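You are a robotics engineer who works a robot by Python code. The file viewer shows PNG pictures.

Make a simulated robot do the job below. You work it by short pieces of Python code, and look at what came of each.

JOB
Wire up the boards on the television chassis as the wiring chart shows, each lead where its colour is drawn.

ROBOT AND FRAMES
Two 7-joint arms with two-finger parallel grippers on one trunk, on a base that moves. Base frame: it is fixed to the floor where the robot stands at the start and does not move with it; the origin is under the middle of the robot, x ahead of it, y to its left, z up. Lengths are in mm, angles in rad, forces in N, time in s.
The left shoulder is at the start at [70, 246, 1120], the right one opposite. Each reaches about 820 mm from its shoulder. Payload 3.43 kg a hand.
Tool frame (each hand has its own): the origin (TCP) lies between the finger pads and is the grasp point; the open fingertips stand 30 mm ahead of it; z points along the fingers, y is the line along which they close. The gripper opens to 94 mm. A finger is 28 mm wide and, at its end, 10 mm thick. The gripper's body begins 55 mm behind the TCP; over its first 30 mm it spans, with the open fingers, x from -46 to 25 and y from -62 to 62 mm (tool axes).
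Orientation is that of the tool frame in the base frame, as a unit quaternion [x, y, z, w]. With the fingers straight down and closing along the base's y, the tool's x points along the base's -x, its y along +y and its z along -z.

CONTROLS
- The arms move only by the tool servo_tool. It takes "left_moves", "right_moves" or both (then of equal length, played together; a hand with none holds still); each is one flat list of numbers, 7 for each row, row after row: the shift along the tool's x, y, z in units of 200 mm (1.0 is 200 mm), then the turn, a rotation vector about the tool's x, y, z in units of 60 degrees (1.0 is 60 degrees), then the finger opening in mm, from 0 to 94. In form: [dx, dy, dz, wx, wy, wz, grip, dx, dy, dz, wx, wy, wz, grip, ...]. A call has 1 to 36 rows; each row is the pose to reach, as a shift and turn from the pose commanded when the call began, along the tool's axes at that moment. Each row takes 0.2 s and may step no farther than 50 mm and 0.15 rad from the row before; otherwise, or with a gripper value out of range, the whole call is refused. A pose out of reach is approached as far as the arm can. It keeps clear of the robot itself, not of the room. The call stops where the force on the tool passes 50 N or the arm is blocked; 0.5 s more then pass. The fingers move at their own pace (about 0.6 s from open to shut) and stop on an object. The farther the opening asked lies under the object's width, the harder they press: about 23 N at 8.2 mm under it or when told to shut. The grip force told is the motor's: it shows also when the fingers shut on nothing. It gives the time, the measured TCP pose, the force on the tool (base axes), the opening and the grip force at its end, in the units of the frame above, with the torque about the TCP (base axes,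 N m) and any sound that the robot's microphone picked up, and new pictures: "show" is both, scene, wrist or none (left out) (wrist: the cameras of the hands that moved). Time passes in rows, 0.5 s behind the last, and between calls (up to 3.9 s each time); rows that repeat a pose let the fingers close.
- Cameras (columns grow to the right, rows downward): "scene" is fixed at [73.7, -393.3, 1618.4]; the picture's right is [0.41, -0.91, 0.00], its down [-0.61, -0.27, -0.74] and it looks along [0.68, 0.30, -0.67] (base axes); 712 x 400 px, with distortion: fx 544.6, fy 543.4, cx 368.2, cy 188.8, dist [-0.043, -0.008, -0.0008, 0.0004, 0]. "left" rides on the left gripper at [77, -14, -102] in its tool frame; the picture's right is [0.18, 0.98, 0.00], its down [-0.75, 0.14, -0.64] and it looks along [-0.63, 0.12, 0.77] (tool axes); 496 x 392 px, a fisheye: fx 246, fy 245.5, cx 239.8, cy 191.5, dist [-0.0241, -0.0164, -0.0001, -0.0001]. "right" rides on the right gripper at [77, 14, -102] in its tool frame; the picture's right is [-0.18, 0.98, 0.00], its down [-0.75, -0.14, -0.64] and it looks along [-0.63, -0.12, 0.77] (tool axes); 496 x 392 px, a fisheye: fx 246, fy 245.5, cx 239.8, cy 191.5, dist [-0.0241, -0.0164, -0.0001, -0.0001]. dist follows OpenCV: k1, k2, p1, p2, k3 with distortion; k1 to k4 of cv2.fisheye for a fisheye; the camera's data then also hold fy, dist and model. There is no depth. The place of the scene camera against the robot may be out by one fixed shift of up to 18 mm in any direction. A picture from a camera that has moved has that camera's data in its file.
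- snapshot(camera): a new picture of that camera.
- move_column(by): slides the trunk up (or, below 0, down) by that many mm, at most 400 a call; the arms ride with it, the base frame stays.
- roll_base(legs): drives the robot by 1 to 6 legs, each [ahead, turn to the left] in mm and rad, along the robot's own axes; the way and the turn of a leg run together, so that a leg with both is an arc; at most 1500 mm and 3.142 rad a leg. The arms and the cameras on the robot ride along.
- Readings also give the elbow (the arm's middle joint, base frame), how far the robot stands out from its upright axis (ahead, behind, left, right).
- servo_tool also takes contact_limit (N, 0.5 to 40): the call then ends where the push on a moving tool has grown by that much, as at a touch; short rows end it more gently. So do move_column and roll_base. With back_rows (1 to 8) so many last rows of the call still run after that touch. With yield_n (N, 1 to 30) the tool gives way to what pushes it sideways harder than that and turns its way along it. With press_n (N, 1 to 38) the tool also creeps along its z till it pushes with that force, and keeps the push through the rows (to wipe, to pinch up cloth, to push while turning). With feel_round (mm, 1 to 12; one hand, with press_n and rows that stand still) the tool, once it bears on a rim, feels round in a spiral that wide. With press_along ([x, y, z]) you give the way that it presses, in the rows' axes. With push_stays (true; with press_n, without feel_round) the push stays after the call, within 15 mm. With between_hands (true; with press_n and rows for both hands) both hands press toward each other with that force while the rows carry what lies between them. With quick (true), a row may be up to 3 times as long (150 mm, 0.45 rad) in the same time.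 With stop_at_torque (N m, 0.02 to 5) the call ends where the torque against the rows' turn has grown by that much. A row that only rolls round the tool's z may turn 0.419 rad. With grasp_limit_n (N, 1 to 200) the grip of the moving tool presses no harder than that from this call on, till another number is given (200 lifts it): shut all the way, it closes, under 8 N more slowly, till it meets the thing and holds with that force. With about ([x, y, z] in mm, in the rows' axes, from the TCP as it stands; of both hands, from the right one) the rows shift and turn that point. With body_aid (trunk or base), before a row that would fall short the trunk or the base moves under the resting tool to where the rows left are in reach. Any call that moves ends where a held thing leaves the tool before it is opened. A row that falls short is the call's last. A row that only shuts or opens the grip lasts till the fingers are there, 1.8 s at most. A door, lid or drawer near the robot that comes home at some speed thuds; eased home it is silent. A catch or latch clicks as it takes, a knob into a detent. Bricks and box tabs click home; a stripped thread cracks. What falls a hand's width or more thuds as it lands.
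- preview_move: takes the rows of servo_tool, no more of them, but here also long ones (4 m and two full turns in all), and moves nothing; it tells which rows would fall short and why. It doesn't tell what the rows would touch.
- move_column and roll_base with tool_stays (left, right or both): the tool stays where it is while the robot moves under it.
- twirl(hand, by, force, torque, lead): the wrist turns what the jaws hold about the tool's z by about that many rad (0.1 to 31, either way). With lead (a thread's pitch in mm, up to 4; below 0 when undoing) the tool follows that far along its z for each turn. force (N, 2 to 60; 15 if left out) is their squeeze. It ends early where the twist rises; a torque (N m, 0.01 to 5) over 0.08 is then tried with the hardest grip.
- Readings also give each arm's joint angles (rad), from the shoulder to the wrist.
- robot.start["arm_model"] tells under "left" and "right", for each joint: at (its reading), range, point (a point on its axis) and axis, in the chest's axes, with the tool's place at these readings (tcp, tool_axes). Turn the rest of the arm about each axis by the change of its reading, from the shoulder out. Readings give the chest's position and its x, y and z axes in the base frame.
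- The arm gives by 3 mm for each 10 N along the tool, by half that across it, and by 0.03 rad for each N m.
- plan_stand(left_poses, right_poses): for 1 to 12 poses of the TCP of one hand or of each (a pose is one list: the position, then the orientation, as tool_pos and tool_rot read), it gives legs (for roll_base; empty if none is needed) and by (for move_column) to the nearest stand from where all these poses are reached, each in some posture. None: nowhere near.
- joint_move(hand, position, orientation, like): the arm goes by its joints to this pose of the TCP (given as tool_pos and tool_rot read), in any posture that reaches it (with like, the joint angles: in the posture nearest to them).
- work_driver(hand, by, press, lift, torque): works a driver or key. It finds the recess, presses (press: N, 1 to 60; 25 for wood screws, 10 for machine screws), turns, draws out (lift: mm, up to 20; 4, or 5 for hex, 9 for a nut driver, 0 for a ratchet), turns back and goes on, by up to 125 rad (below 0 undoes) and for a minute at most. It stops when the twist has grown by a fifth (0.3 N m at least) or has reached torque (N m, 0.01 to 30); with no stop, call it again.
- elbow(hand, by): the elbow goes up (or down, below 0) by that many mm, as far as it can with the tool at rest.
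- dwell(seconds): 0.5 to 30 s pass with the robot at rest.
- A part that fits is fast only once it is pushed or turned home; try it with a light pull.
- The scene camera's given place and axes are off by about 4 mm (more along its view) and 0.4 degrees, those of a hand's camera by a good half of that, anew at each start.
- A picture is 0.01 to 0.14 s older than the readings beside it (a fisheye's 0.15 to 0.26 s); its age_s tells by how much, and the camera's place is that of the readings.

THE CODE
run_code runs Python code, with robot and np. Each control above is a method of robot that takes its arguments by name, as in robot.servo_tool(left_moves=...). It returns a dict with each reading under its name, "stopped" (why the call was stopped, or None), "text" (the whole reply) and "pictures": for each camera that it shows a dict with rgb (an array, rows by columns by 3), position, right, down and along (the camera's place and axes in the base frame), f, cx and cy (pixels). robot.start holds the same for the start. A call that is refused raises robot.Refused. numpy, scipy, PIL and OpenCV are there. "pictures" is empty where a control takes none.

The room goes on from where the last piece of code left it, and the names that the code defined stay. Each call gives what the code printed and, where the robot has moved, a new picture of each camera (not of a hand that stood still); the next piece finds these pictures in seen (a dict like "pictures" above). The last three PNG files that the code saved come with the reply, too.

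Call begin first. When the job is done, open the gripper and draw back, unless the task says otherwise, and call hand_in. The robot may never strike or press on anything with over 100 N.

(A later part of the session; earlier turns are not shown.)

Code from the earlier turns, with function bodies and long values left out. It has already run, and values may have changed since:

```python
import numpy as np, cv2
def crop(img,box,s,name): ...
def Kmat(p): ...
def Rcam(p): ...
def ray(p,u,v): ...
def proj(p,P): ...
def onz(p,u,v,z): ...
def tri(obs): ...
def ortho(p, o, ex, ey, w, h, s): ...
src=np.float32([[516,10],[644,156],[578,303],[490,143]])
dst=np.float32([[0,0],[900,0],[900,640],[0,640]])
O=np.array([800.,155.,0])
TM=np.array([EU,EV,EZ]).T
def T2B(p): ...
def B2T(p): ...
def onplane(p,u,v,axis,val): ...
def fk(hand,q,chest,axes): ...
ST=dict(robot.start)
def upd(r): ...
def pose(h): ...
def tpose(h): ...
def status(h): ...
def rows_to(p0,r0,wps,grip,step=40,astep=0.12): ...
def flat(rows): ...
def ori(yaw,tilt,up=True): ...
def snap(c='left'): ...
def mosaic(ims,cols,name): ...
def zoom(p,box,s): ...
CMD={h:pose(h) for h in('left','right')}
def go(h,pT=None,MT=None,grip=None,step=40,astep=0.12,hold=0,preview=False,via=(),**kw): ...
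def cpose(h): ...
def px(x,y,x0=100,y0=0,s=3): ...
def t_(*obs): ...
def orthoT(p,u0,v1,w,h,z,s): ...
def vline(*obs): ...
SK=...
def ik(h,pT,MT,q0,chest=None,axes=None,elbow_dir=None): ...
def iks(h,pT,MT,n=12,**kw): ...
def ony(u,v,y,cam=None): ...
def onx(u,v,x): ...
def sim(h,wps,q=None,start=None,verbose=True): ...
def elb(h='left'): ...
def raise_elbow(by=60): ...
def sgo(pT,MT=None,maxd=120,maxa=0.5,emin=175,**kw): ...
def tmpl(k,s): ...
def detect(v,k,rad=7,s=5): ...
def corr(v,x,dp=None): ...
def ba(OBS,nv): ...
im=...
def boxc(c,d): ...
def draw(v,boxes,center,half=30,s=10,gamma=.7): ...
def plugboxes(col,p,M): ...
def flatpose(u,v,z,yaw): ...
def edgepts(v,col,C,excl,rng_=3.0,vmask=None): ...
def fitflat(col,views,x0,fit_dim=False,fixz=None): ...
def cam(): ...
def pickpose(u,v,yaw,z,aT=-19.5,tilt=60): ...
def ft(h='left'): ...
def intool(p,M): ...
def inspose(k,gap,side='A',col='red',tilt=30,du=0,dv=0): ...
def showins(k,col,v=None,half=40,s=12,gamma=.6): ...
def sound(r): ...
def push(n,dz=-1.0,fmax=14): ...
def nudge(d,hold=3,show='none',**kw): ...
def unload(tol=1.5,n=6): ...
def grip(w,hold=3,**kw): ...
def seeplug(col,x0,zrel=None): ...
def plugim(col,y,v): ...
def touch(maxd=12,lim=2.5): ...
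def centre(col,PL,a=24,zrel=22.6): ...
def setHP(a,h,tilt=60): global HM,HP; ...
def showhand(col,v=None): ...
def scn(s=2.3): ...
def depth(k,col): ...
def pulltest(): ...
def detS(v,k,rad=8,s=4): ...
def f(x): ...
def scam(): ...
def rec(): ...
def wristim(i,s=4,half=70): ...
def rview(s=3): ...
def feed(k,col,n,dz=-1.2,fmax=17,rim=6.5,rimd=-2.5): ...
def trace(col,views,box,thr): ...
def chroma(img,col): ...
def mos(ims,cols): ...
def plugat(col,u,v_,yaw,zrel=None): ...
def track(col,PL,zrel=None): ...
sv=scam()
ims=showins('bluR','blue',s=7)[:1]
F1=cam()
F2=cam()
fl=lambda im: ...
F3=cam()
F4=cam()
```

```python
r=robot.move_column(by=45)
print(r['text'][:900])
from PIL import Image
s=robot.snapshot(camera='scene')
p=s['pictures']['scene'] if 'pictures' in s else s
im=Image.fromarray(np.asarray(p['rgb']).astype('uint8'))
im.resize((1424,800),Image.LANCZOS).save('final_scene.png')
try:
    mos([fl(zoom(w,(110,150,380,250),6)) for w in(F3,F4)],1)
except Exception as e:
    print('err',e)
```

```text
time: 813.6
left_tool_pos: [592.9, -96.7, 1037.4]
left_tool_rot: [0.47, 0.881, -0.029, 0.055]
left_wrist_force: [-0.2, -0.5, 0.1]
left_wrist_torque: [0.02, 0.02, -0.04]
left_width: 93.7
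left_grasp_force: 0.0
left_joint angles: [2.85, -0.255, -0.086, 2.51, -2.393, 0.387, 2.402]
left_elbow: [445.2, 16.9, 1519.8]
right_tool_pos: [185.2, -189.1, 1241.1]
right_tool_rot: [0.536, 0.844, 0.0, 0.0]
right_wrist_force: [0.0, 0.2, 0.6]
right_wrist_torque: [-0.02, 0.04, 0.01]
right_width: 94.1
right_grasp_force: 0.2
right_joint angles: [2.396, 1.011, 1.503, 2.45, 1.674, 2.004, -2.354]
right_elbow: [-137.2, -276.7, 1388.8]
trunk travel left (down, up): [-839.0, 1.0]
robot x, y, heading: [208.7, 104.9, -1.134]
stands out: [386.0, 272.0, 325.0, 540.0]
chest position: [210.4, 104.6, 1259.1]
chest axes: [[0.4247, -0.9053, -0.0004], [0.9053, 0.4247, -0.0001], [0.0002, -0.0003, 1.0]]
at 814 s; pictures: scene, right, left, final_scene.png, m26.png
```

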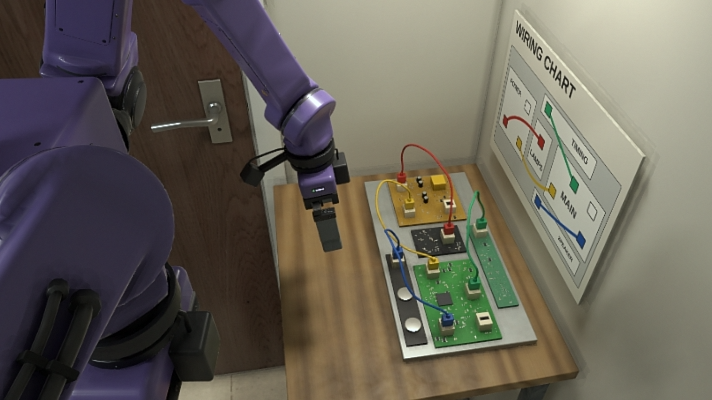

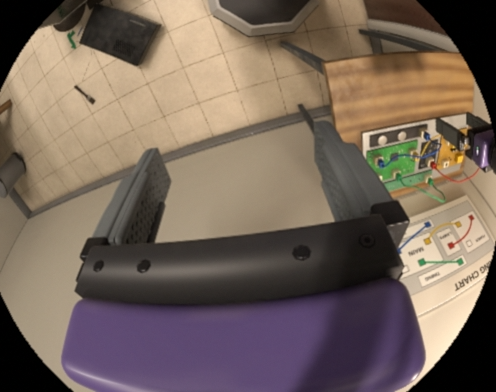

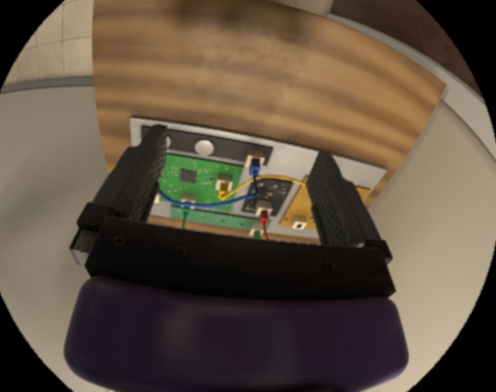

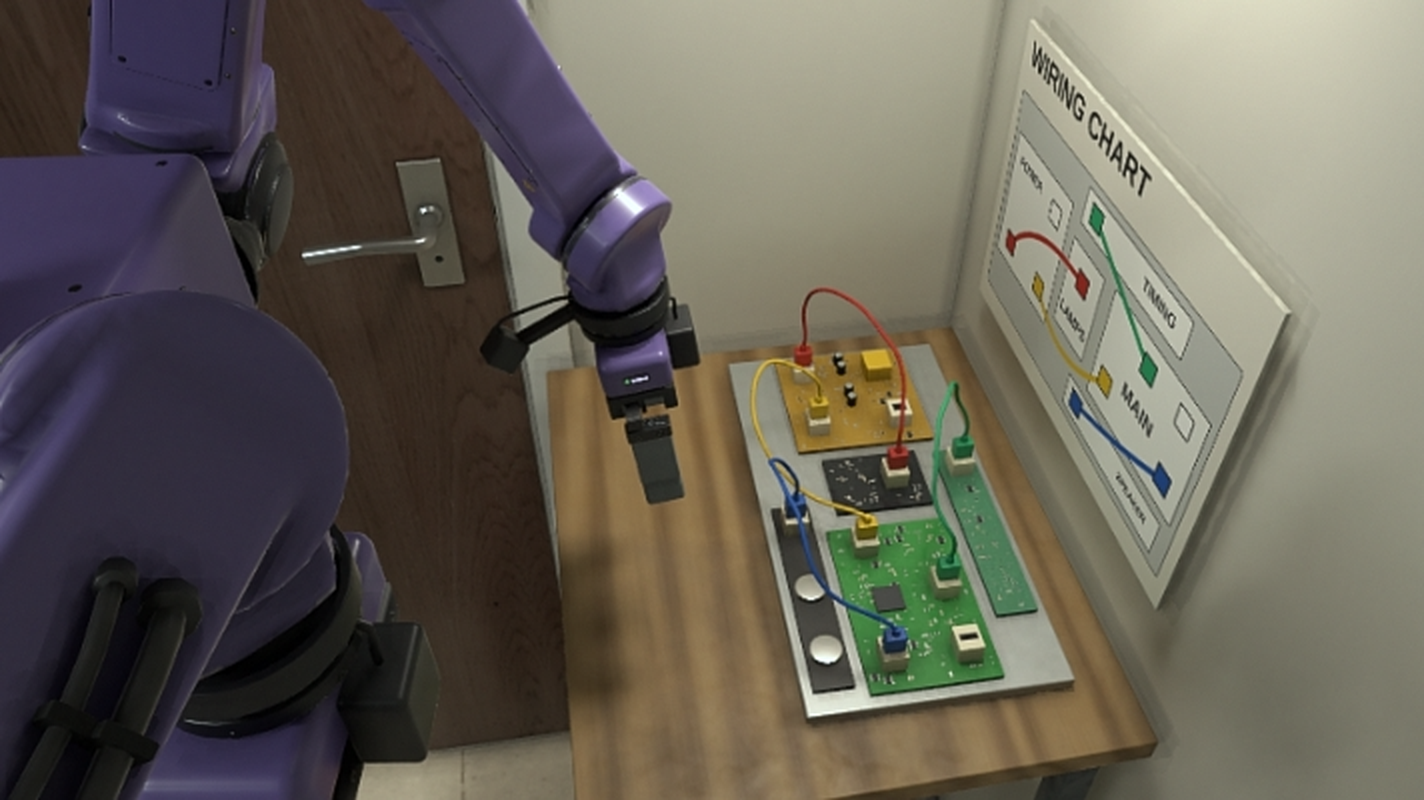

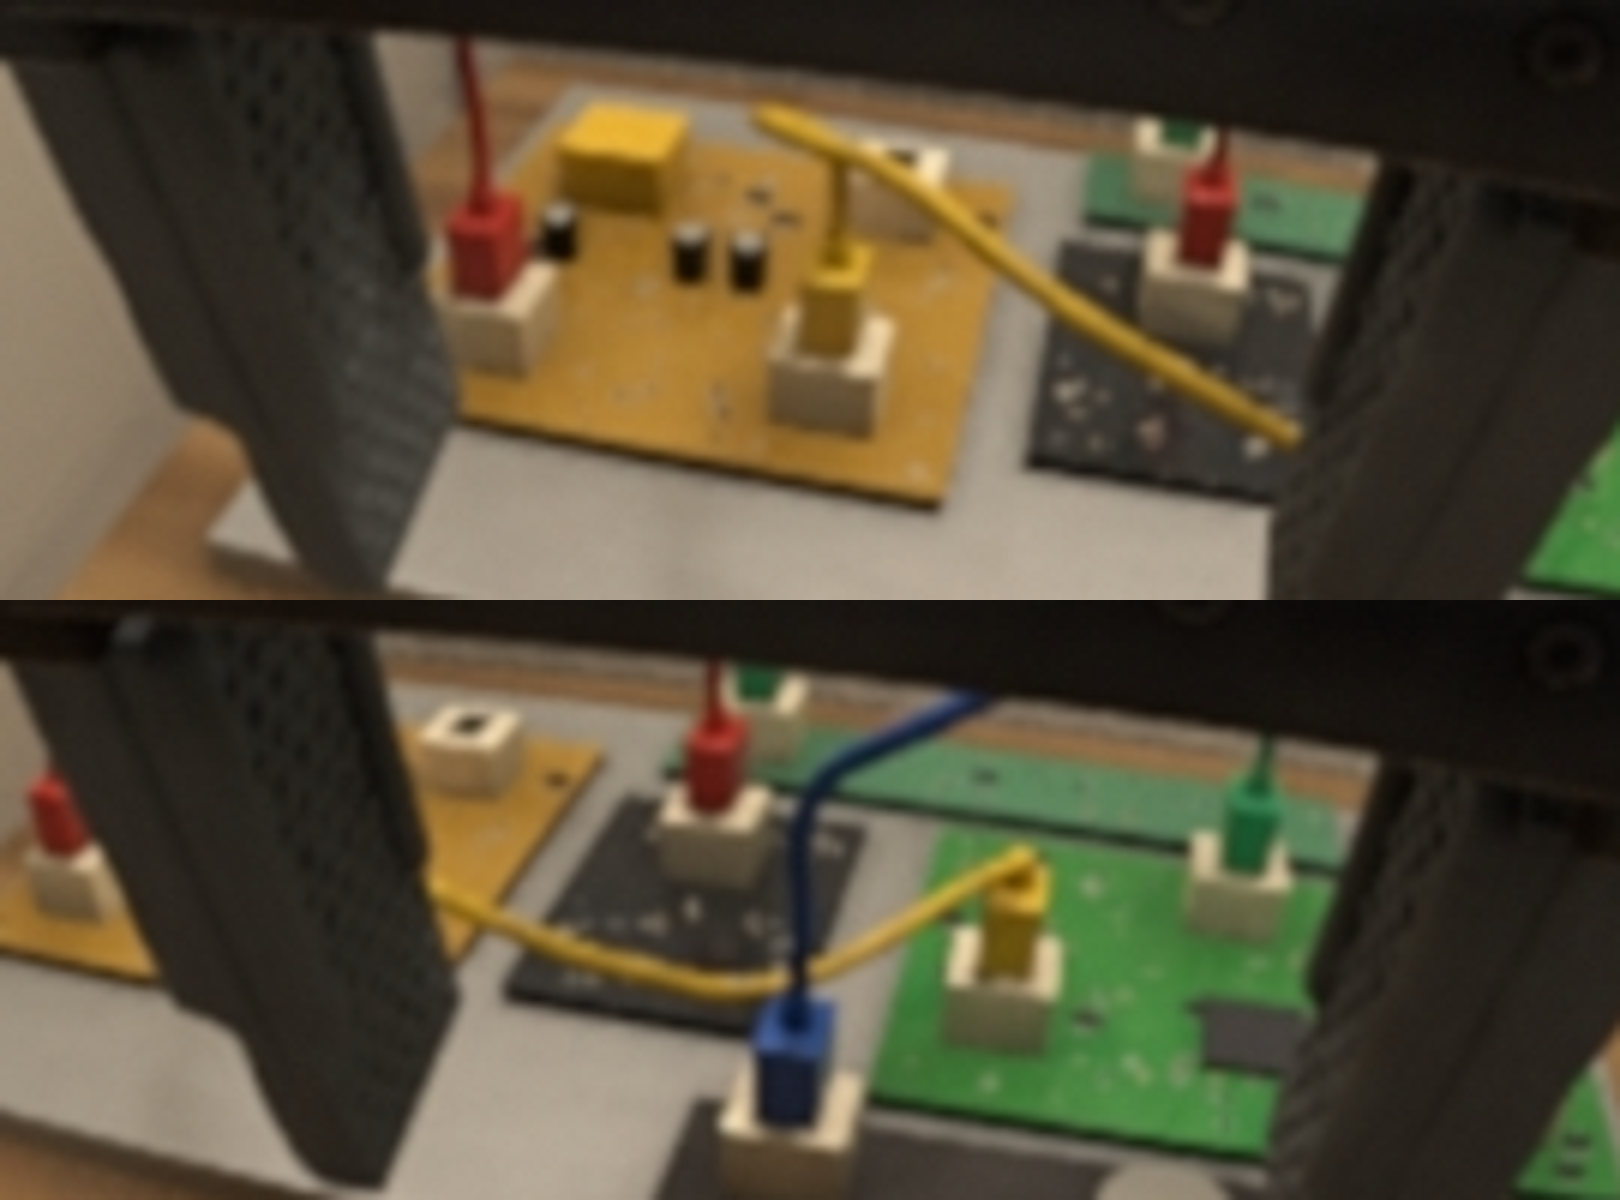

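Request:
hand_in()

```text
Handed in.
```

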